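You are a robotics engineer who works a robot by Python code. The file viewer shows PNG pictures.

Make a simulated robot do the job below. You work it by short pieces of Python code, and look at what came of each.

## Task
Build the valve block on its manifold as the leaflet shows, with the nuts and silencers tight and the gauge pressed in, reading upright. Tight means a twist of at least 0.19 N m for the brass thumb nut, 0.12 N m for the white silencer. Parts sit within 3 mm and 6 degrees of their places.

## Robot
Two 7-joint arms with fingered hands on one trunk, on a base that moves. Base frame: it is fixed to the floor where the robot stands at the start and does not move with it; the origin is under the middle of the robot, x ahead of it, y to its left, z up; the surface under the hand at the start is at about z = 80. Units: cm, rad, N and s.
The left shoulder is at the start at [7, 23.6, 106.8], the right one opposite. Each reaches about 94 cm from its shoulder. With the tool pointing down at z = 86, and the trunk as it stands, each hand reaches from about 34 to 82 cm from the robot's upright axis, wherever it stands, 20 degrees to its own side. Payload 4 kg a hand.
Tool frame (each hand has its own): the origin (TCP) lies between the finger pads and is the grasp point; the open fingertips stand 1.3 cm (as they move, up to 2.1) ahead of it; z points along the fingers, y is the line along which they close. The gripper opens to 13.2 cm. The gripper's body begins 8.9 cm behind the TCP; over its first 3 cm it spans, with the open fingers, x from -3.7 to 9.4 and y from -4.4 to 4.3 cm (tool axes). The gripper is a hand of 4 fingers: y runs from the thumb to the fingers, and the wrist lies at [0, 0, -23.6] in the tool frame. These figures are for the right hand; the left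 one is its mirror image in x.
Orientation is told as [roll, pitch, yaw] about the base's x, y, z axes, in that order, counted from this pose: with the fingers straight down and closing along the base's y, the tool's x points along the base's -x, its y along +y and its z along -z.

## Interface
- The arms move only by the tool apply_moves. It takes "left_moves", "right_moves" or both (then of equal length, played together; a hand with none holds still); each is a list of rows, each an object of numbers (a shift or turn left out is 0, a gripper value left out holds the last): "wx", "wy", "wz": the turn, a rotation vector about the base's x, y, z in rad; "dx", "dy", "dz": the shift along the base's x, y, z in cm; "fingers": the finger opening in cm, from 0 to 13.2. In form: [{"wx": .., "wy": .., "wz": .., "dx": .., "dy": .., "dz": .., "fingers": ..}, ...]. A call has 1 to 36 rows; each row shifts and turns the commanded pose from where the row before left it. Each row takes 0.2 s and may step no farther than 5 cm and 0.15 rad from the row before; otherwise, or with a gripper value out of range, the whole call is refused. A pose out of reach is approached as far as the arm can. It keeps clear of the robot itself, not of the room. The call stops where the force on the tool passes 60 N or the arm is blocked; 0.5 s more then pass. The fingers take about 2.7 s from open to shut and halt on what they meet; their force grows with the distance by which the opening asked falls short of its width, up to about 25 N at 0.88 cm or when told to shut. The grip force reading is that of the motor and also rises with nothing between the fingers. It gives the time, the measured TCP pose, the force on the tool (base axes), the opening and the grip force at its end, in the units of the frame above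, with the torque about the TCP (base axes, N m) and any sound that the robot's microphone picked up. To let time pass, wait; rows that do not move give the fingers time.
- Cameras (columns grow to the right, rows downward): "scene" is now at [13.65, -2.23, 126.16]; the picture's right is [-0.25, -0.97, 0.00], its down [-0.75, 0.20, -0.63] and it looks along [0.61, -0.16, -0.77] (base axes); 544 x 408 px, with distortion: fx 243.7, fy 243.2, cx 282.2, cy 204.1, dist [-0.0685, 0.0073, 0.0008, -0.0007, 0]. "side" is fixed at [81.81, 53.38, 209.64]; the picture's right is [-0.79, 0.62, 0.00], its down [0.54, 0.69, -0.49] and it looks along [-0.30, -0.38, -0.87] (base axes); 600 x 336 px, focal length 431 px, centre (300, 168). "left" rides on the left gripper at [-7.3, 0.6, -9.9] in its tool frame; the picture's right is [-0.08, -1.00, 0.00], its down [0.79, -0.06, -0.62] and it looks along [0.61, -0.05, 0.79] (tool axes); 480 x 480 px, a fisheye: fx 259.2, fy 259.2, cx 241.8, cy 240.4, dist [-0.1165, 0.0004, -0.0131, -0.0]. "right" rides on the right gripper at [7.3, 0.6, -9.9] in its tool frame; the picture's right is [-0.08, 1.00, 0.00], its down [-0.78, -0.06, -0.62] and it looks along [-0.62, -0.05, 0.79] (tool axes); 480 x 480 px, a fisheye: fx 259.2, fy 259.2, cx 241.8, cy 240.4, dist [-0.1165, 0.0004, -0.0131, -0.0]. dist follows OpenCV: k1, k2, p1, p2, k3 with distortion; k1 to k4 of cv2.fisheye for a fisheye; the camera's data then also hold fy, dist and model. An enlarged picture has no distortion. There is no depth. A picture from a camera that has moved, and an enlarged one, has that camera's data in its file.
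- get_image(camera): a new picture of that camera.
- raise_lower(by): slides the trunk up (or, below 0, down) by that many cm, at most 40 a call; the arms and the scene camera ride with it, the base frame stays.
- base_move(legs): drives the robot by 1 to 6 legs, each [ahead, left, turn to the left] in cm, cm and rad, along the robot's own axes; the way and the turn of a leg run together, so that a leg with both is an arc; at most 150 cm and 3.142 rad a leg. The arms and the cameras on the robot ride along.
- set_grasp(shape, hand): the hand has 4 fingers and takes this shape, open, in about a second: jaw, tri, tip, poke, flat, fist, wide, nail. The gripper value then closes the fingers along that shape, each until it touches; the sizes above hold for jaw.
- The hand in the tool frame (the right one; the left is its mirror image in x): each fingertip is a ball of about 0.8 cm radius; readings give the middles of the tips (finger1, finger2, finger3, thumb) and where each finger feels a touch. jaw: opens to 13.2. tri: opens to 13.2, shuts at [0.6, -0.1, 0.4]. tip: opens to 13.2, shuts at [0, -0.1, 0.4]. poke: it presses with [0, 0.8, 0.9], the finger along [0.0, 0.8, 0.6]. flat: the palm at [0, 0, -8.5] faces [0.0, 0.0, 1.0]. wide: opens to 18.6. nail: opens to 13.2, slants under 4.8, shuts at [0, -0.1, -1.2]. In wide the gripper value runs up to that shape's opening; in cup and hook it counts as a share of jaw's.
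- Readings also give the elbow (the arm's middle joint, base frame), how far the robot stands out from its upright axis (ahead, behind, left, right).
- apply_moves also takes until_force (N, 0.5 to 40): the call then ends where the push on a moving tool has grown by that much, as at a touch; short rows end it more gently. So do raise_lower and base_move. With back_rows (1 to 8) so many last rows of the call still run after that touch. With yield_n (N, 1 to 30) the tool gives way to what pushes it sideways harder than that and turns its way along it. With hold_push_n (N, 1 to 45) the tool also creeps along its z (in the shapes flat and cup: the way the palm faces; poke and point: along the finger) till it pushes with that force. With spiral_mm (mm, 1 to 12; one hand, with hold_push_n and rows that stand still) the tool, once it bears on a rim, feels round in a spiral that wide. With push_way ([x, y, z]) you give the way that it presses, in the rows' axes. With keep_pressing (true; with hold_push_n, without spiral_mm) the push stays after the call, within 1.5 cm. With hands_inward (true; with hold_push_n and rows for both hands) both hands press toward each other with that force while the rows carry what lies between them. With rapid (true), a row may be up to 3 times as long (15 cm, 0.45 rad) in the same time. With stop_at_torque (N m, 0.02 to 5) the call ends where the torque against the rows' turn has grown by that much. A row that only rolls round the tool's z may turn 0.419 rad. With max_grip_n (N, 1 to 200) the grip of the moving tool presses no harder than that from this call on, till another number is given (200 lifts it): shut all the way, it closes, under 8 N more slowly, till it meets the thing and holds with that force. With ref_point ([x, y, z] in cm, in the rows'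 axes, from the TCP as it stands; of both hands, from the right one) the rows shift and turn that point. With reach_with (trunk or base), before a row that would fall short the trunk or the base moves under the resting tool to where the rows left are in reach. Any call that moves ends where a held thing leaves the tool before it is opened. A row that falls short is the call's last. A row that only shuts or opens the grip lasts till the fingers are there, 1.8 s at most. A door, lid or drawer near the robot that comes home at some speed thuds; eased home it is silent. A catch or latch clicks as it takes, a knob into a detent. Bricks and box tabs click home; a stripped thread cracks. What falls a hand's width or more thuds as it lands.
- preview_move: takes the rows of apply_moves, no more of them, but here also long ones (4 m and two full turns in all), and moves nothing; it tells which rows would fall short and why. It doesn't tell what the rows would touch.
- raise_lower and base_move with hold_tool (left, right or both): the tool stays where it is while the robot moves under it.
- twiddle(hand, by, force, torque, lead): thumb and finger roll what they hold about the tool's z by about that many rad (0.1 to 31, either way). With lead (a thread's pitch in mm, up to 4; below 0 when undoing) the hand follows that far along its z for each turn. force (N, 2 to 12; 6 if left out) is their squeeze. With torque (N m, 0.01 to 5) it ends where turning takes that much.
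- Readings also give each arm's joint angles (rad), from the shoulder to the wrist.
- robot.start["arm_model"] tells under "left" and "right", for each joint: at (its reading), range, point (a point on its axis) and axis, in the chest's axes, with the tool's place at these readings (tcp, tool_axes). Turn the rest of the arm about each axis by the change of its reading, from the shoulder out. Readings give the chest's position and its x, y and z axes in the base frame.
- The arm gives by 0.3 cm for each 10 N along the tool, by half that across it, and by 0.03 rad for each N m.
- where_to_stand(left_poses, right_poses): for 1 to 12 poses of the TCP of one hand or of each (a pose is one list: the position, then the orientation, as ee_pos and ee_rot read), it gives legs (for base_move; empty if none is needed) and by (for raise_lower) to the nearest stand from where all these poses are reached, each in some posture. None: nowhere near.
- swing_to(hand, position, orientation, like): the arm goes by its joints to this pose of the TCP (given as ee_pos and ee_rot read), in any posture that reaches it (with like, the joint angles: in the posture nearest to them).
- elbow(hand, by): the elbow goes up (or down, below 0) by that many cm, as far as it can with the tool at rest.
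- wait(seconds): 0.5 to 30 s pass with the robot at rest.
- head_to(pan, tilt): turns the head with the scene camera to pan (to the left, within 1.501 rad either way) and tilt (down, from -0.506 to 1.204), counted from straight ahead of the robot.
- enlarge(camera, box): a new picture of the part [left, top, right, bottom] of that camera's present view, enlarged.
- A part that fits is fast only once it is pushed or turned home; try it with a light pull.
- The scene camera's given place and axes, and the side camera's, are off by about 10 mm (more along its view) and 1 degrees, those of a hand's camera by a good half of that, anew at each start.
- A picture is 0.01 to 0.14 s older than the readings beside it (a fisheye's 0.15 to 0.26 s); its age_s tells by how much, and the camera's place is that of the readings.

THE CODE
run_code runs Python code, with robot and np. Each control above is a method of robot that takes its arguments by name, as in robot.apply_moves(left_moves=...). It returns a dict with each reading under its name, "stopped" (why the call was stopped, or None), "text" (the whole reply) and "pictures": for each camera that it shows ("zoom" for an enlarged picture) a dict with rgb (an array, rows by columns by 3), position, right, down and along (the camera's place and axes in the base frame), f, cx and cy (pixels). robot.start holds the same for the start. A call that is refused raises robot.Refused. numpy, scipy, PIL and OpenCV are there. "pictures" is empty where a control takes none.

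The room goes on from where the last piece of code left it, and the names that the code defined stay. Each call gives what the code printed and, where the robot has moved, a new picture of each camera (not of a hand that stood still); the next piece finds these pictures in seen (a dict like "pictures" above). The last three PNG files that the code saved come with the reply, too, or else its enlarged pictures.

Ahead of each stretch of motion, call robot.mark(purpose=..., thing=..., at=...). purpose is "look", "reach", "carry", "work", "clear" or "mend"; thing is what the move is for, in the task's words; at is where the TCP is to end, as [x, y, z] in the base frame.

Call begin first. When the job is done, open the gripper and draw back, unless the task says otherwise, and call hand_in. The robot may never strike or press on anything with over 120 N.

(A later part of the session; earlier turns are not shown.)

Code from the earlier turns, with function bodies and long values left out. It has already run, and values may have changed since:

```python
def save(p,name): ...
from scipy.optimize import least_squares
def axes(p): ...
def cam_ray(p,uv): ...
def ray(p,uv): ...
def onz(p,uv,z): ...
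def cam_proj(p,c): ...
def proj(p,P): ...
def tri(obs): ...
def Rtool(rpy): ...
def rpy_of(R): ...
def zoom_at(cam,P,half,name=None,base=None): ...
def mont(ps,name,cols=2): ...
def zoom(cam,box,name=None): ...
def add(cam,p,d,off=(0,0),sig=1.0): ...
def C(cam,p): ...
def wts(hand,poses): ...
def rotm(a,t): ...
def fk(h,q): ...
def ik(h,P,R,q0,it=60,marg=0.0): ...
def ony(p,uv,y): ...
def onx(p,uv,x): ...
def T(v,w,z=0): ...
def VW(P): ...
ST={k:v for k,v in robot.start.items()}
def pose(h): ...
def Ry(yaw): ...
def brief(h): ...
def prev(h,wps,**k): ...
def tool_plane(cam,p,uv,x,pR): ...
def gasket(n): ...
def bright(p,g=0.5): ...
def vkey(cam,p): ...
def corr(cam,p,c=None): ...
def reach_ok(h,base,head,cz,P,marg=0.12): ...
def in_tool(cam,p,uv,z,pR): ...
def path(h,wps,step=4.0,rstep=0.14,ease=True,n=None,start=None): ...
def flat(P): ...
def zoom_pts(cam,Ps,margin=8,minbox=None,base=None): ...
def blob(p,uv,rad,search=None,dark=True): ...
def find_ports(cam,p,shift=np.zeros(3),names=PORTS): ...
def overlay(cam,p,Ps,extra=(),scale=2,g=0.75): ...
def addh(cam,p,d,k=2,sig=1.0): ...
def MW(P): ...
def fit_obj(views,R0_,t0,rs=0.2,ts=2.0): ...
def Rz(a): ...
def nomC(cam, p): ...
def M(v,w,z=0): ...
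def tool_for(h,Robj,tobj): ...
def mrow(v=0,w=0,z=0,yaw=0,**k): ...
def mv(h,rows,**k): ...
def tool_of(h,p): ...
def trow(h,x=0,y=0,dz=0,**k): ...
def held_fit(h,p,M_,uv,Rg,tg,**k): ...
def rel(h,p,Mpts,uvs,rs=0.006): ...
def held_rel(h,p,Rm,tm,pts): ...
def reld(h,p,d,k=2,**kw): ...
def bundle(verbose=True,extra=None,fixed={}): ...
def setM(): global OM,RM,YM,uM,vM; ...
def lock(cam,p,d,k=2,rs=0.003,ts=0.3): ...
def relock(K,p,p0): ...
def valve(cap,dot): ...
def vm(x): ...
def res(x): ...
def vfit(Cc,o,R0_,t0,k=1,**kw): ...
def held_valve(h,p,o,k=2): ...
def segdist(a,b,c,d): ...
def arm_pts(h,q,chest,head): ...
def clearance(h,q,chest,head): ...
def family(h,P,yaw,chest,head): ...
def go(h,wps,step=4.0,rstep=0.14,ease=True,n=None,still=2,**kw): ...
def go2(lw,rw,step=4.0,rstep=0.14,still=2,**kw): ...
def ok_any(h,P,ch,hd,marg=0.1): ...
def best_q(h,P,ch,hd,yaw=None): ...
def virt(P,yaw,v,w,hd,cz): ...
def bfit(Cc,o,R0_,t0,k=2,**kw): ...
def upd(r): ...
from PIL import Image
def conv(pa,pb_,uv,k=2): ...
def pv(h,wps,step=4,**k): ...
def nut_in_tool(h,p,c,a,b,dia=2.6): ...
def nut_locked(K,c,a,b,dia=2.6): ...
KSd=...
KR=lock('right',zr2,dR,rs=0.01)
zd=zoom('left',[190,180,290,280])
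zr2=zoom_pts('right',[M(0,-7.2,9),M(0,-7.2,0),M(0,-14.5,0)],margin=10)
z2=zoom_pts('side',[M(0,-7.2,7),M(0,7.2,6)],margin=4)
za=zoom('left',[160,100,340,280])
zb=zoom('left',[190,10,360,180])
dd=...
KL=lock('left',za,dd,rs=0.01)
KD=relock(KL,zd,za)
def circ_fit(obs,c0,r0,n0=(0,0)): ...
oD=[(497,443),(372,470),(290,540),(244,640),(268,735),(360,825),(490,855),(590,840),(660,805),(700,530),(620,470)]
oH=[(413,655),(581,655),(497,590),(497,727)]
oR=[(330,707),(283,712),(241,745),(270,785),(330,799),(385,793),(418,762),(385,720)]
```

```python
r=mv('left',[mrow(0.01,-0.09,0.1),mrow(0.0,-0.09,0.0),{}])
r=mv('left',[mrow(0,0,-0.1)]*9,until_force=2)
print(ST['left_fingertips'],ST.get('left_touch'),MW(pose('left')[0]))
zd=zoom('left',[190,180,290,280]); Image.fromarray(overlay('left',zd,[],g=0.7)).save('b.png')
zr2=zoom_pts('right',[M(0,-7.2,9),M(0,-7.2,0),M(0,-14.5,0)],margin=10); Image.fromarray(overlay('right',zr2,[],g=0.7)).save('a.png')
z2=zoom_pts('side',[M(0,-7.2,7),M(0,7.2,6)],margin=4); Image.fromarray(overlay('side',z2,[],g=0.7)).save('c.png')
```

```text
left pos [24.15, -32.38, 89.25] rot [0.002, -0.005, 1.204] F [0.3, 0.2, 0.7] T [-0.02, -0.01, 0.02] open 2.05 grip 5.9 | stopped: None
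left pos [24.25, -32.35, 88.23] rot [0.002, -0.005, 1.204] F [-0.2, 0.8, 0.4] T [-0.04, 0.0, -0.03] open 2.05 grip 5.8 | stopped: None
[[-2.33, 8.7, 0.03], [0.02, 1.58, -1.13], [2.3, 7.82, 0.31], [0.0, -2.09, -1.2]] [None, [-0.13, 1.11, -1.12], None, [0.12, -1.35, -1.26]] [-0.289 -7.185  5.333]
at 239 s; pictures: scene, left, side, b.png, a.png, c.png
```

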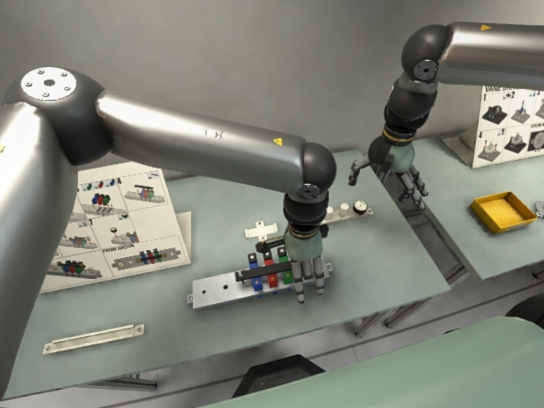

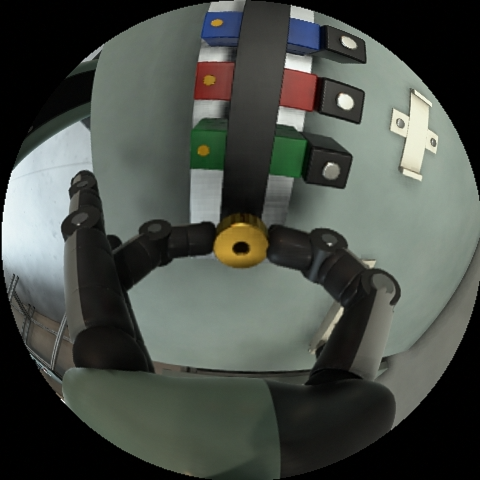

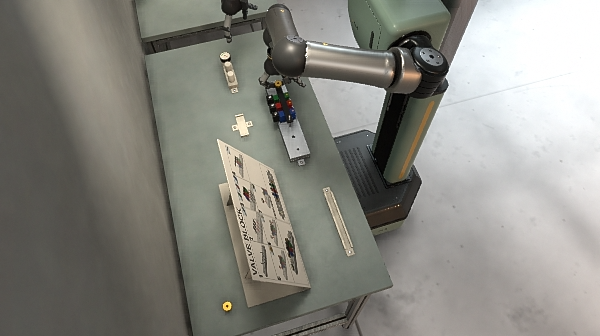

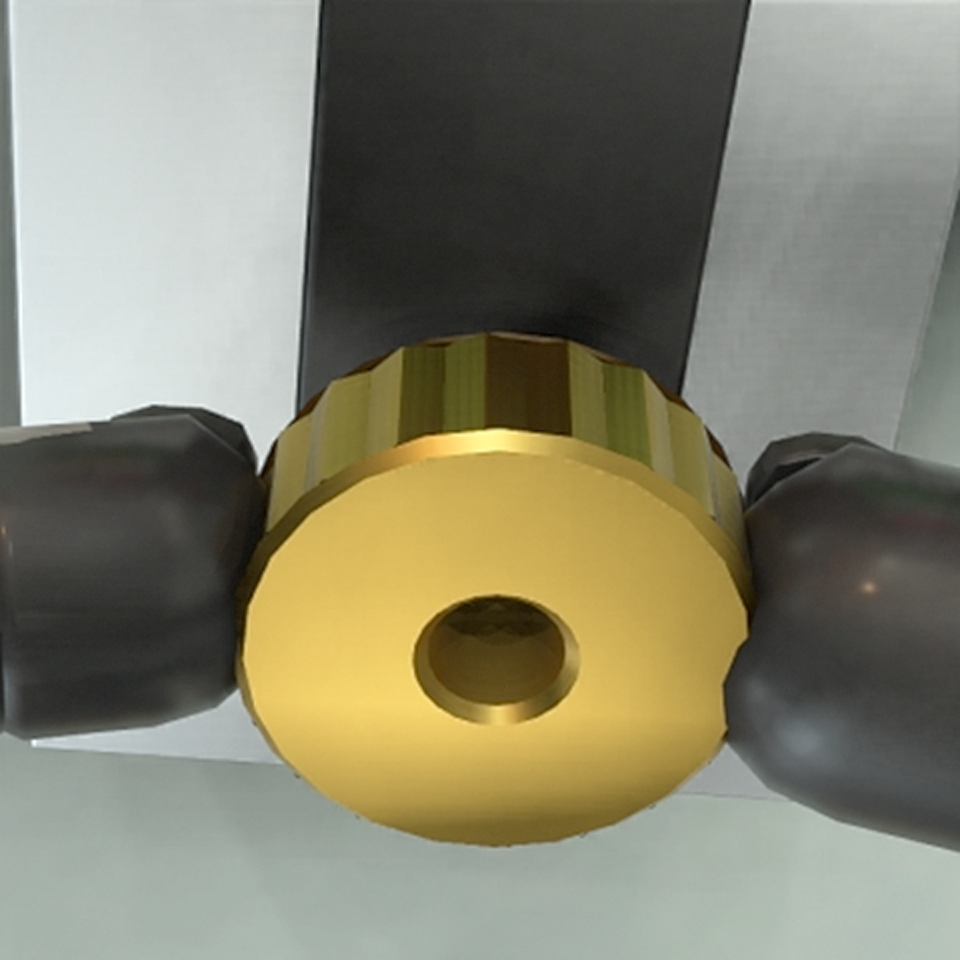

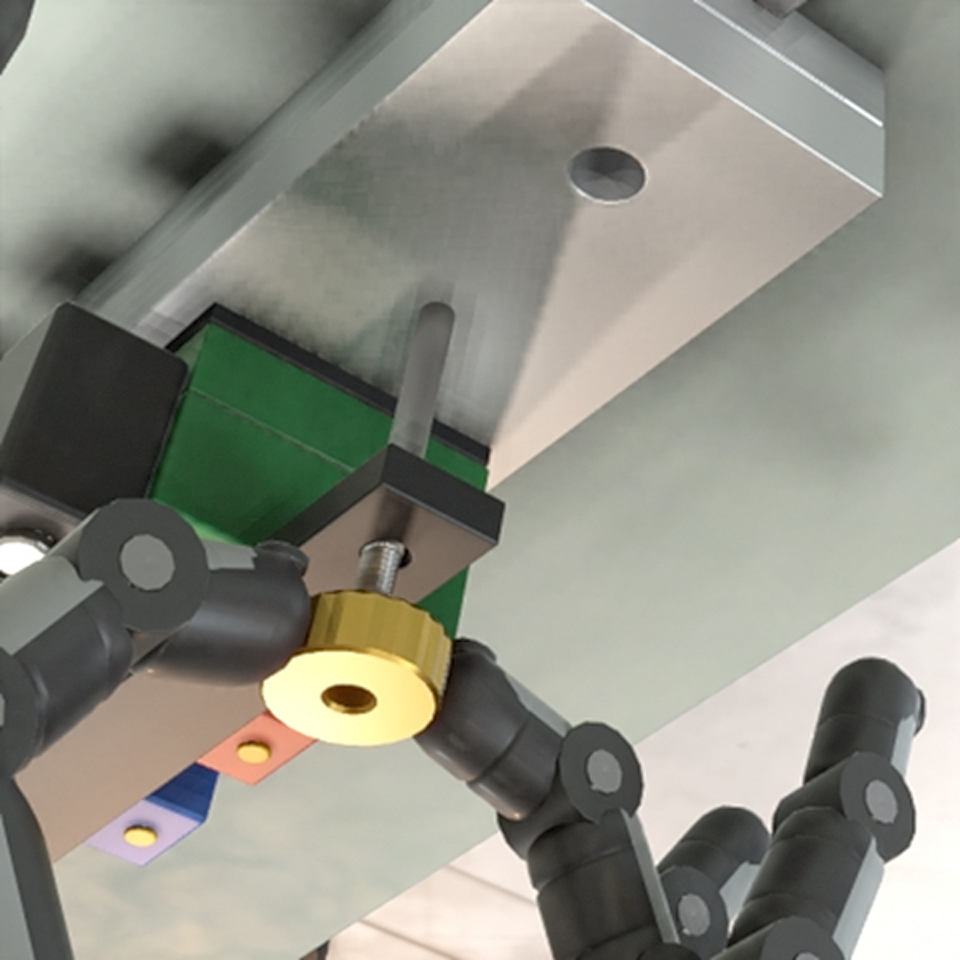

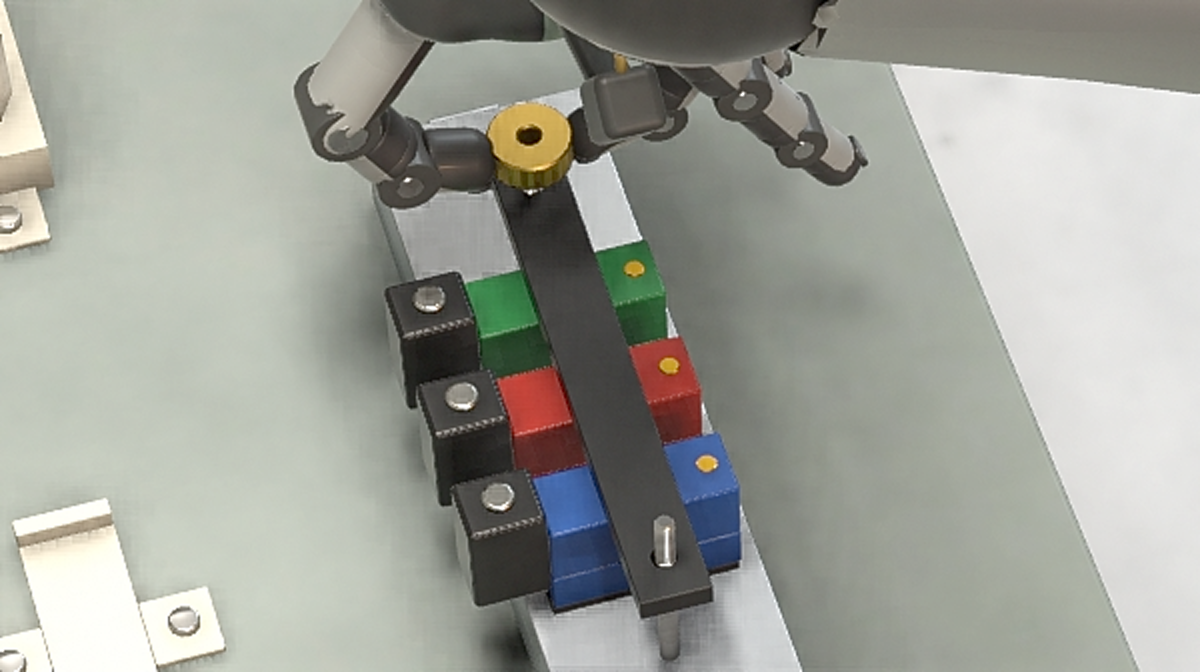

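```python
print(tri([(KSd,np.array([528,134])/2),(KR,np.array([349,698])/2)]))
r=mv('left',[mrow(0,0,-0.1)]*12,until_force=2.5)
print(ST['left_fingertips'],ST.get('left_touch'),MW(pose('left')[0]))
zd=zoom('left',[190,180,290,280]); Image.fromarray(overlay('left',zd,[],g=0.7)).save('b.png')
zr2=zoom_pts('right',[M(0,-7.2,9),M(0,-7.2,0),M(0,-14.5,0)],margin=10); Image.fromarray(overlay('right',zr2,[],g=0.7)).save('a.png')
```

```text
(array([-0.015, -7.168,  7.133]), [np.float64(0.0030011023304623813), np.float64(0.0030011023304561363)])
left pos [24.17, -32.35, 87.81] rot [0.002, -0.005, 1.204] F [-1.3, -1.1, -0.1] T [0.04, 0.0, 0.02] open 2.04 grip 6.0 | stopped: stopped in row 7 (left hand): the force on the tool changed by as much as was asked; the commanded pose now lies on the row's line, as far along as the tool got
[[-2.33, 8.7, 0.03], [0.02, 1.58, -1.13], [2.3, 7.82, 0.31], [0.0, -2.09, -1.2]] [None, [-0.12, 1.05, -1.11], None, [0.06, -1.34, -1.34]] [-0.363 -7.215  4.913]
at 240 s; pictures: scene, left, side, b.png, a.png
```

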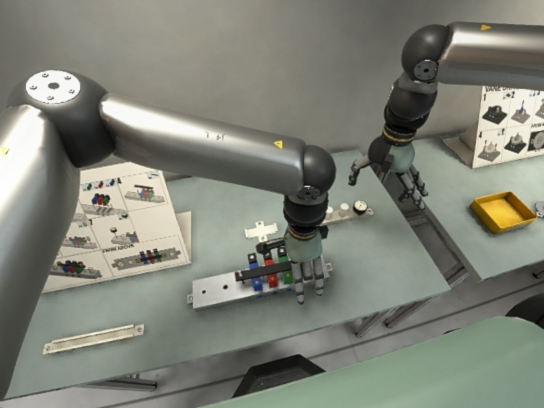

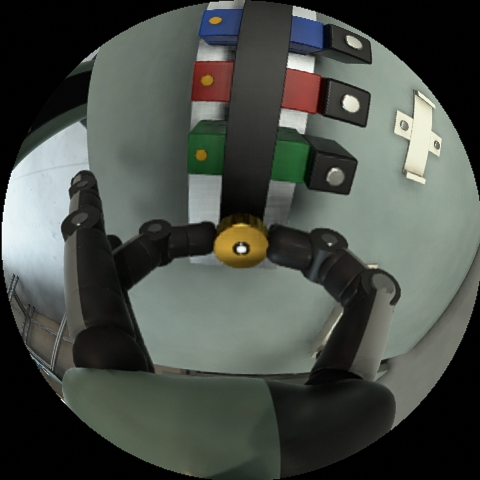

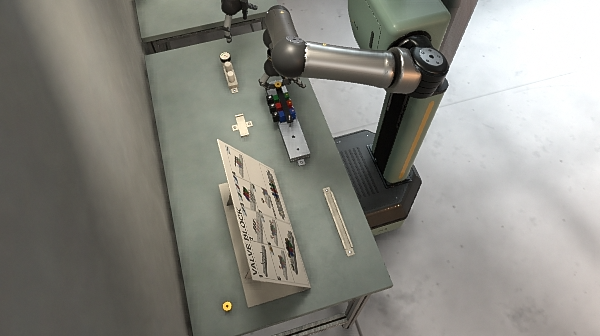

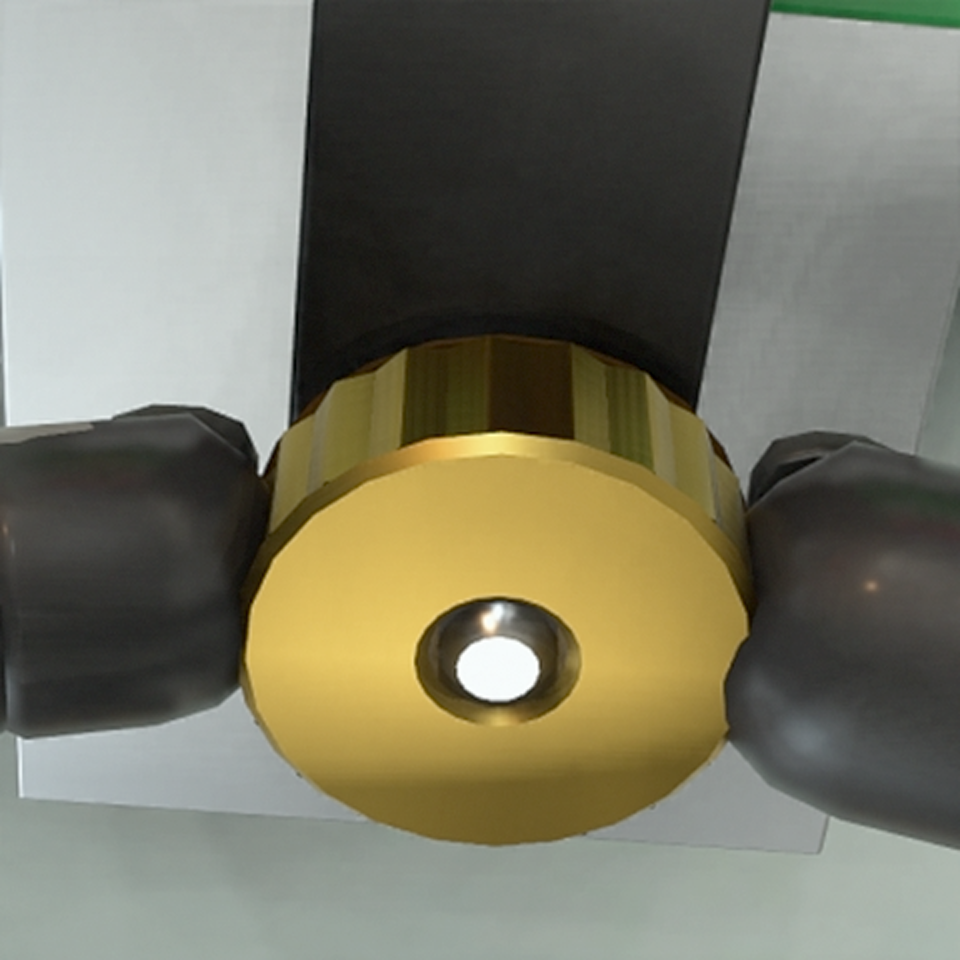

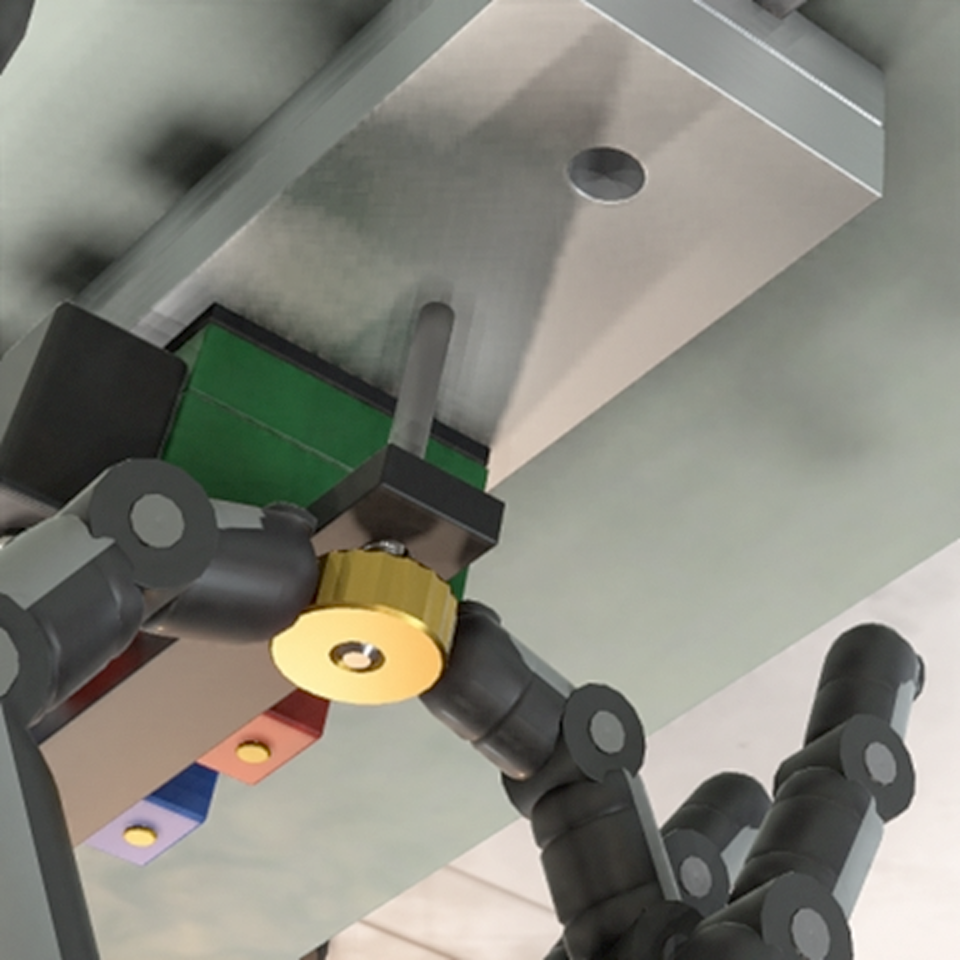

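```python
robot.mark(purpose='work',thing='brass thumb nut',at=[float(x) for x in M(-0.3,-7.2,4.4)])
r=upd(robot.twiddle(hand='left',by=6.3,force=6,torque=0.1,lead=1.0)); 
def show(r,h): print('\n'.join(l for l in r['text'].split('\n') if not l.startswith(('right_' if h=='left' else 'left_','chest','stands','trunk','head','robot x')) and 'joints allow' not in l and 'elbow' not in l))
show(r,'left')
zd=zoom('left',[190,180,290,280]); Image.fromarray(overlay('left',zd,[],g=0.7)).save('b.png')
zr2=zoom_pts('right',[M(0,-7.2,9),M(0,-7.2,0),M(0,-14.5,0)],margin=10); Image.fromarray(overlay('right',zr2,[],g=0.7)).save('a.png')
```

```text
t: 255.1
left_ee_pos: [24.27, -32.22, 87.78]
left_ee_rot: [0.015, 0.004, 0.022]
left_wrist_force: [-0.2, -0.7, -0.8]
left_mean force: [0.09, 0.39, 0.16]
left_ft_torque: [0.0, 0.01, -0.02]
left_opening: 3.02
left_gripper_force: 0.1
left_shape: nail
left_fingertips: [[-2.36, 10.04, -1.03], [0.03, 2.32, -1.17], [2.35, 10.15, -1.21], [0.01, -2.51, -1.2]]
left_joint angles: [1.939, -0.215, -2.021, 1.752, -0.995, 0.274, -0.791]
fingers rolled: 1.117
strokes: 3
stopped: the twist at the wrist rose to the torque asked for
at 255 s; pictures: scene, left, side, b.png, a.png
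```

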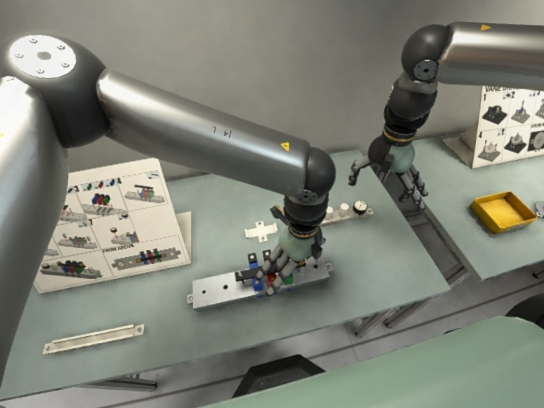

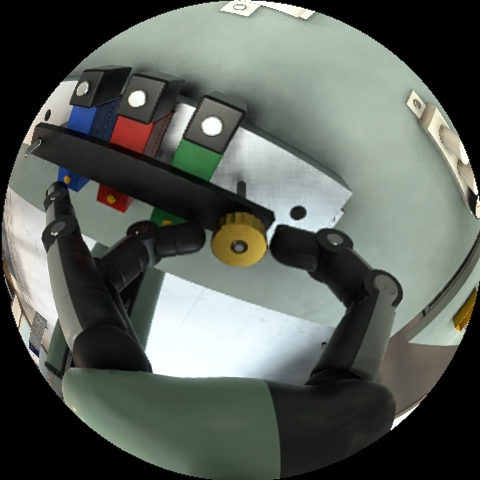

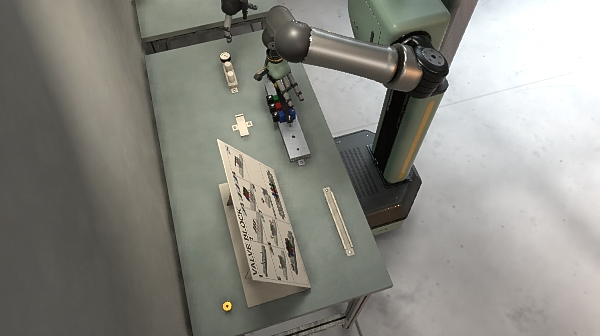

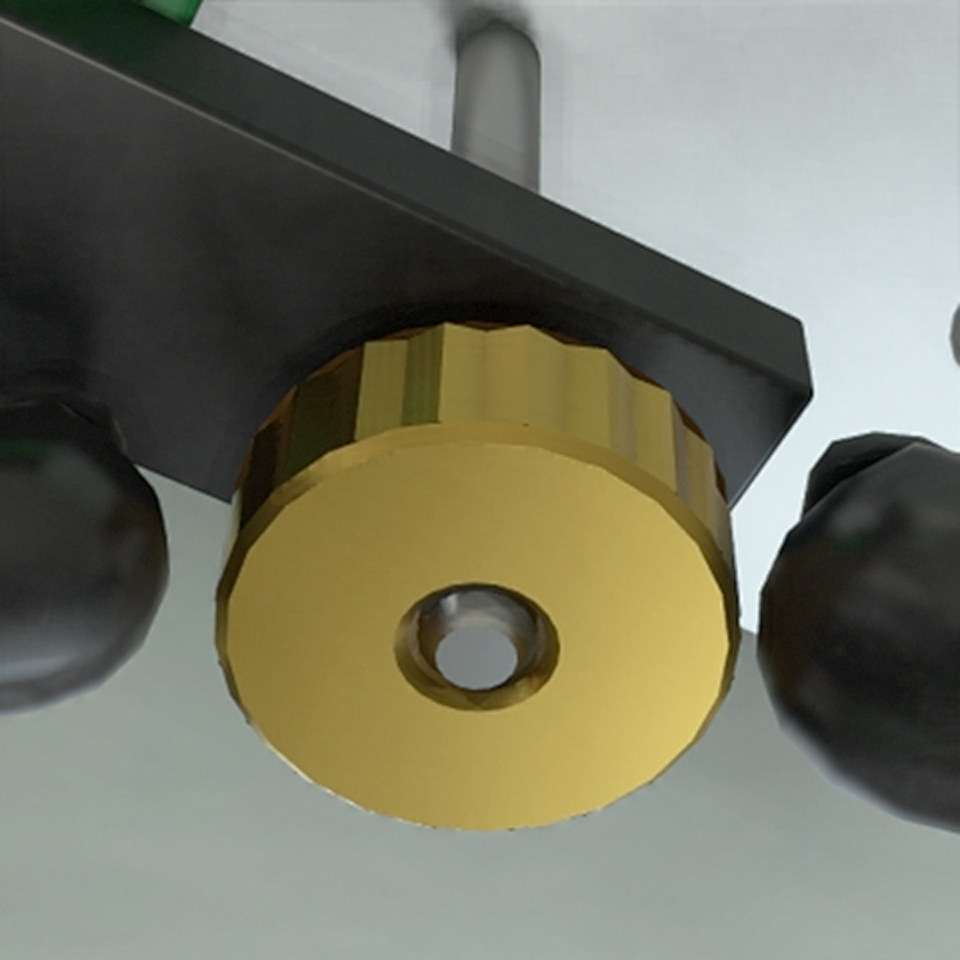

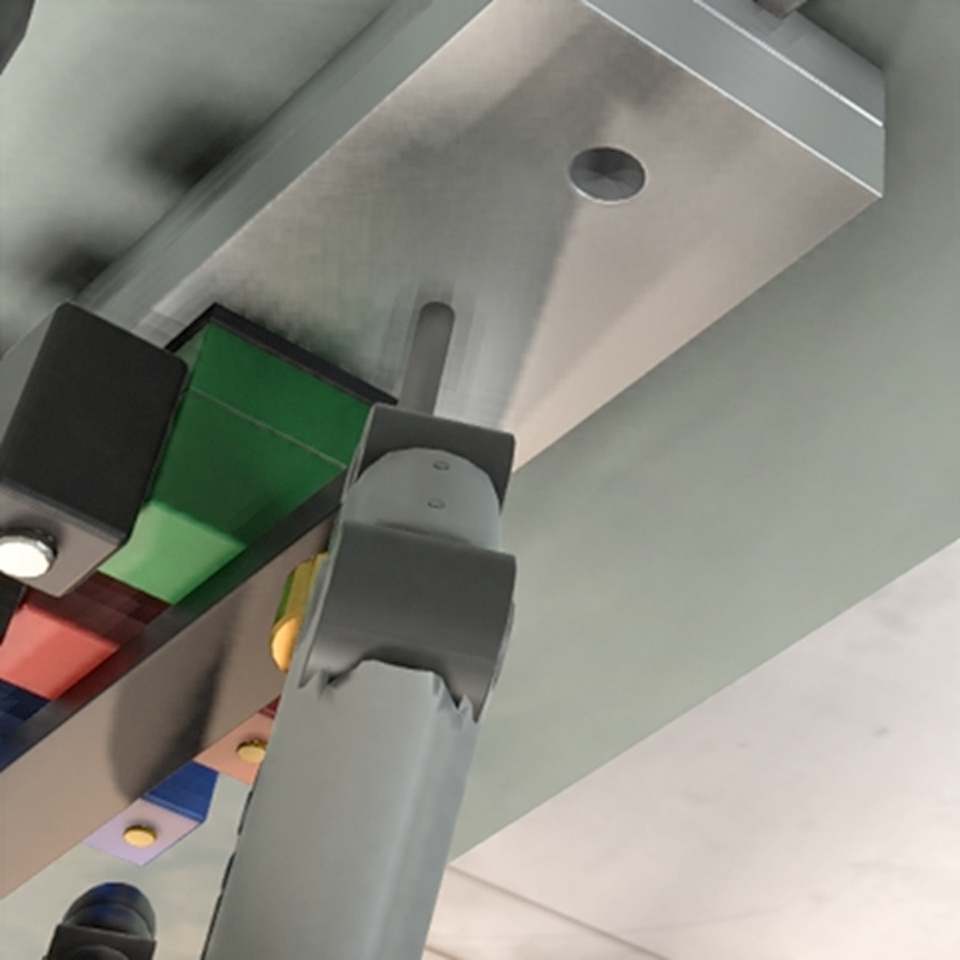

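```python
pR=tool_of('left',now_left)
for nm,uv in dict(fj1=(365,441),fj2=(262,523),tj1=(586,463),tj2=(708,543),sp1=(170,369),sp2=(140,444)).items():
    print('tip',nm,tool_plane('left',now_left,np.array(uv)/2,-1.0 if nm[0]!='s' else -3.2,pR))
pn=robot.get_image(camera='left')['pictures']['left']; pR=tool_of('left',pn)
for nm,uv in dict(fj1=(143,231),tj1=(335,239),tj2=(386,287)).items():
    print('nail',nm,tool_plane('left',pn,np.array(uv),-1.0,pR))
print(nut_in_tool('left',zd,(476,647),(215,625),(741,628),dia=2.56))
print(ST["left joints allow a turn about the tool's z of"] if "left joints allow a turn about the tool's z of" in r else [ (k,v) for k,v in r.items() if 'allow' in k])
zs=zoom_pts('scene',[M(0,4,8),M(0,-10,8),M(0,-14,0),M(0,8,0)]); Image.fromarray(overlay('scene',zs,[],g=0.6)).save('c.png')
z2=zoom_pts('side',[M(0,-7.2,7),M(0,7.2,6)],margin=4); Image.fromarray(overlay('side',z2,[],g=0.7)).save('b.png')
```

```text
tip fj1 [-1.     2.584 -1.1  ]
tip fj2 [-1.     4.101 -4.038]
tip tj1 [-1.    -2.372 -1.342]
tip tj2 [-1.    -4.649 -3.809]
tip sp1 [-3.2    7.058 -1.884]
tip sp2 [-3.2    5.982 -4.783]
nail fj1 [-1.     4.2   -2.082]
nail tj1 [-1.    -4.385 -1.658]
nail tj2 [-1.    -6.023 -4.724]
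[-0.066 -0.054 -1.566]
[]
at 255 s; pictures: c.png, b.png
```

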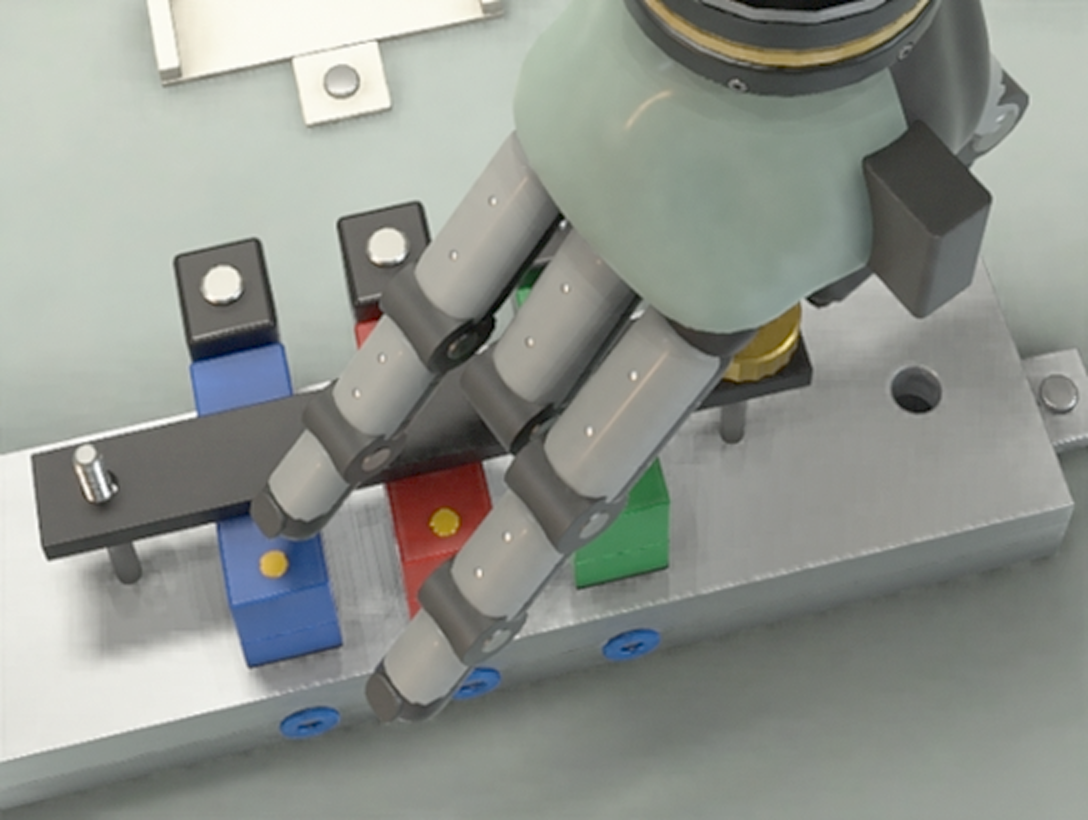

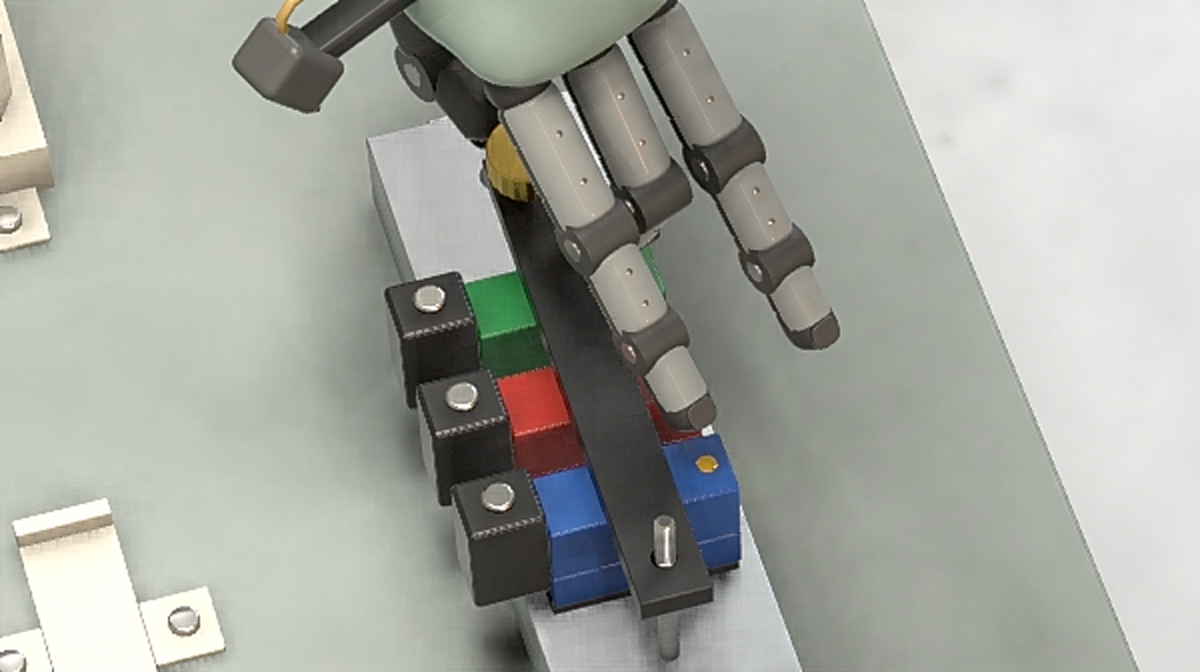

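```python
def roll(a,step=0.41,ease=True):
    n=max(1,int(np.ceil(abs(a)/step-1e-9))); 
    if ease and n>=3:
        n+=1; w=np.ones(n); w[0]=w[-1]=0.5
    else: w=np.ones(n)
    return [dict(wz=float(a*x/w.sum())) for x in w]
rows=[dict(trow('left',-0.03,-0.03,0.75),wz=0.1),dict(trow('left',-0.03,-0.02,0.75),wz=0.14)]+roll(3.4)
print(robot.preview_move(left_moves=rows)['text'][:200])
r=mv('left',rows)
print([(k,v) for k,v in r.items() if 'allow' in k], ST['left_joint angles'])
r=upd(robot.set_grasp(shape='tip',hand='left'))
r=mv('left',[dict(fingers=3.2),{},{}]); print(ST['left_fingertips'],MW(pose('left')[0]))
zd=zoom('left',[190,170,290,270]); Image.fromarray(overlay('left',zd,[],g=0.7)).save('b.png')
zr2=zoom_pts('right',[M(0,-7.2,9),M(0,-7.2,0),M(0,-14.5,0)],margin=10); Image.fromarray(overlay('right',zr2,[],g=0.7)).save('a.png')
```

```text
every row is in reach
left fingertips at the last pose, as now bent (base frame): [[27.4, -42.2, 90.5], [25.5, -34.4, 90.5], [31.5, -40.1, 90.7], [23.2, -30.2, 90.6]]
left pos [24.45, -32.36, 89.39] rot [0.013, 0.008, -2.62] F [0.5, 0.0, 0.0] T [0.01, -0.01, 0.0] open 3.02 grip 0.0 | stopped: None
[("left joints allow a turn about the tool's z of", [3.491, -0.175])] [1.801, -0.14, -1.84, 1.754, -1.236, 0.15, 2.782]
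left pos [24.45, -32.34, 89.38] rot [0.014, 0.008, -2.624] F [0.7, -0.1, -0.4] T [-0.01, 0.0, -0.02] open 3.19 grip 0.0 | stopped: None
[[-2.25, 10.34, -1.17], [0.03, 2.49, 0.62], [2.32, 9.85, -0.91], [0.0, -2.67, 0.28]] [-0.106 -7.104  6.483]
at 262 s; pictures: scene, left, side, b.png, a.png
```

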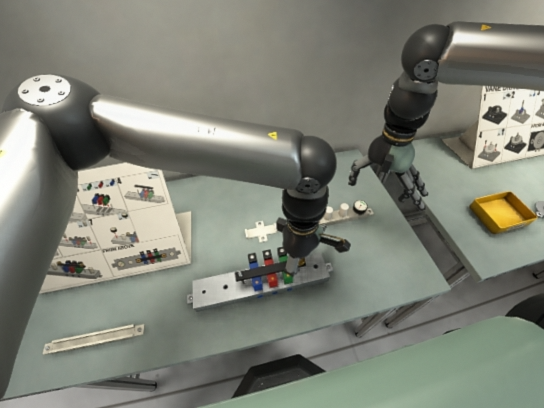

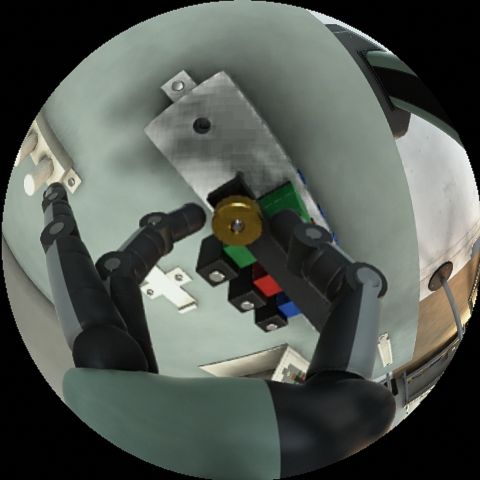

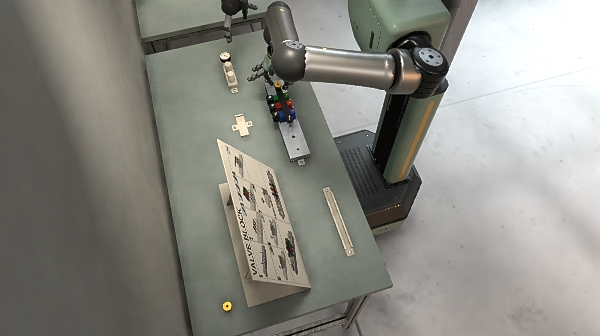

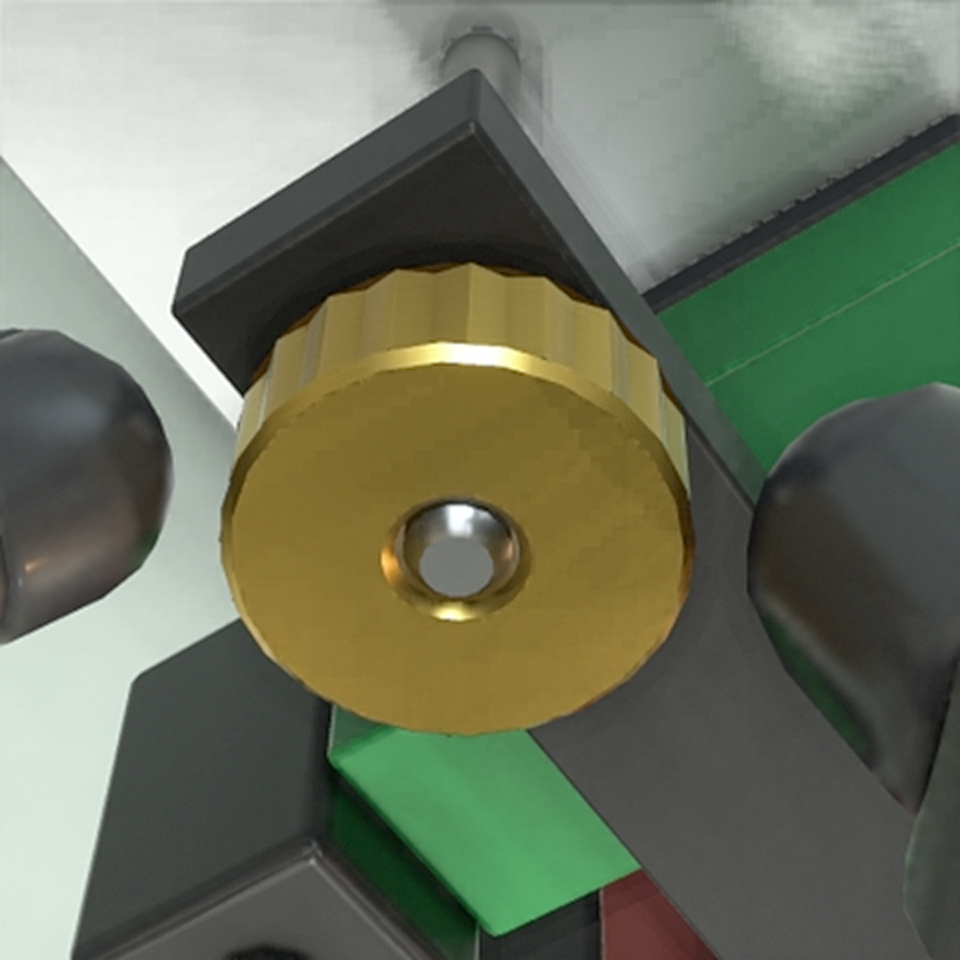

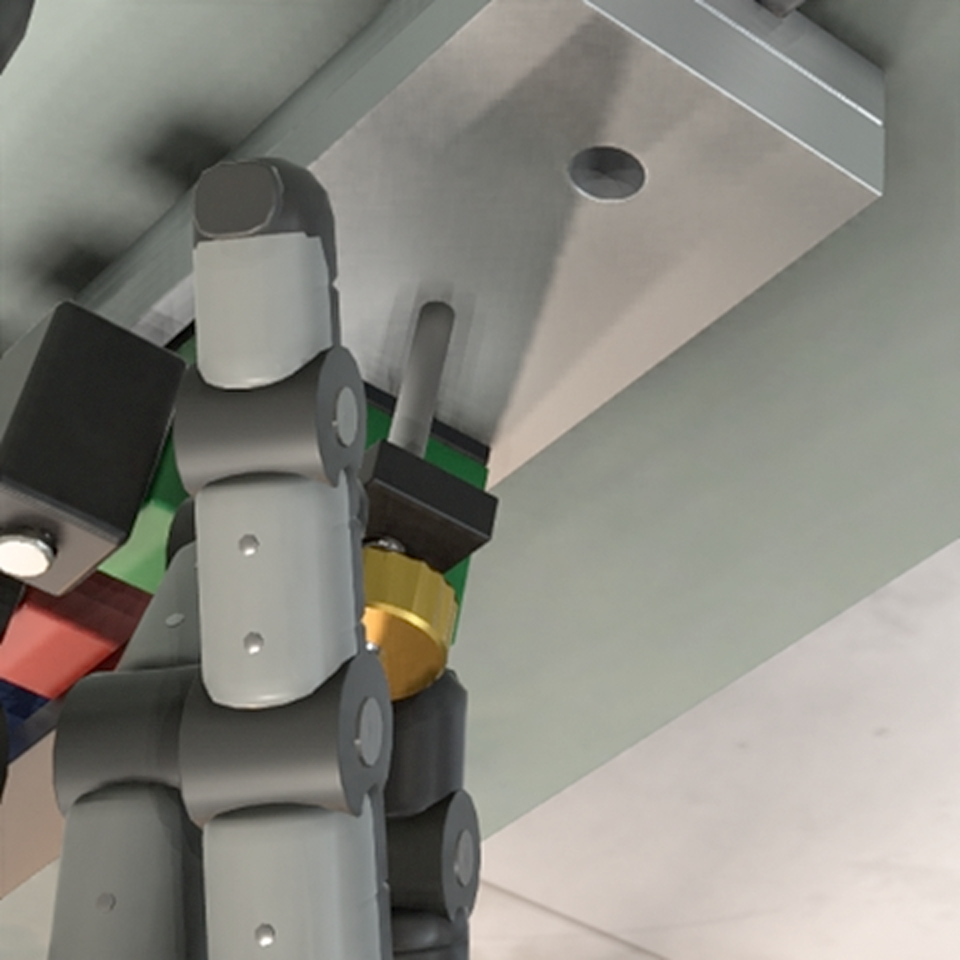

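```python
print(nut_in_tool('left',zd,(456,560),(220,535),(693,540),dia=2.56))
for a in (3.4,3.8,4.5,5.5):
    print(a,robot.preview_move(left_moves=roll(-a))['text'].split('\n')[0][:250])
```

```text
[-0.101  0.067 -0.034]
3.4 every row is in reach
3.8 every row is in reach
4.5 every row is in reach
5.5 every row is in reach
at 262 s; pictures: scene, side
```

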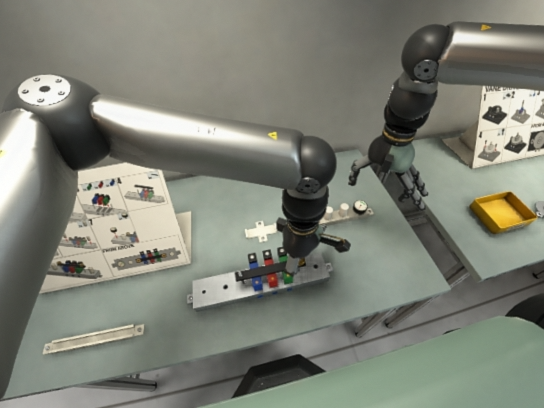

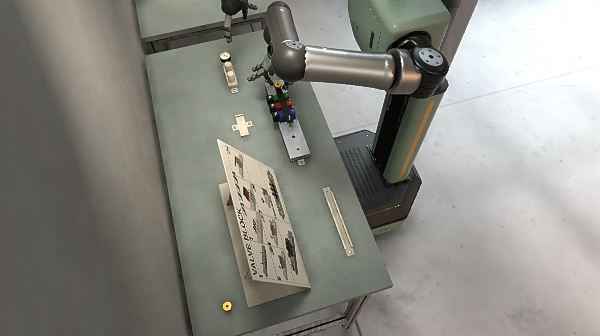

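```python
r=mv('left',[trow('left',-0.08,0.08,0),dict(fingers=1.9)],max_grip_n=9)
print(ST['left_fingertips'],ST.get('left_touch'))
r=mv('left',roll(-3.4)+[{}],stop_at_torque=0.09)
print(ST['left_fingertips'],ST.get('left_touch'))
zd=zoom('left',[190,170,290,270]); Image.fromarray(overlay('left',zd,[],g=0.7)).save('b.png')
zr2=zoom_pts('right',[M(0,-7.2,9),M(0,-7.2,0),M(0,-14.5,0)],margin=10); Image.fromarray(overlay('right',zr2,[],g=0.7)).save('a.png')
```

```text
left pos [24.4, -32.65, 89.35] rot [0.014, 0.008, -2.624] F [0.0, -0.2, 0.3] T [0.01, -0.04, 0.02] open 2.27 grip 8.9 | stopped: None
[[-2.28, 9.46, -0.6], [0.01, 1.67, 0.6], [2.27, 9.3, -0.41], [0.03, -2.18, 0.32]] [None, [-0.12, 1.16, 0.41], None, [0.22, -1.42, 0.27]]
left pos [24.45, -32.51, 89.32] rot [0.023, 0.005, 0.254] F [-0.6, 1.7, -0.6] T [0.01, 0.01, 0.02] open 2.28 grip 8.7 | stopped: None
[[-2.27, 7.74, 0.49], [-0.05, 1.74, 0.51], [2.36, 7.77, 0.39], [-0.07, -1.96, 0.33]] [None, [-0.08, 1.32, 0.49], None, [0.22, -1.17, 0.34]]
at 266 s; pictures: scene, left, side, b.png, a.png
```

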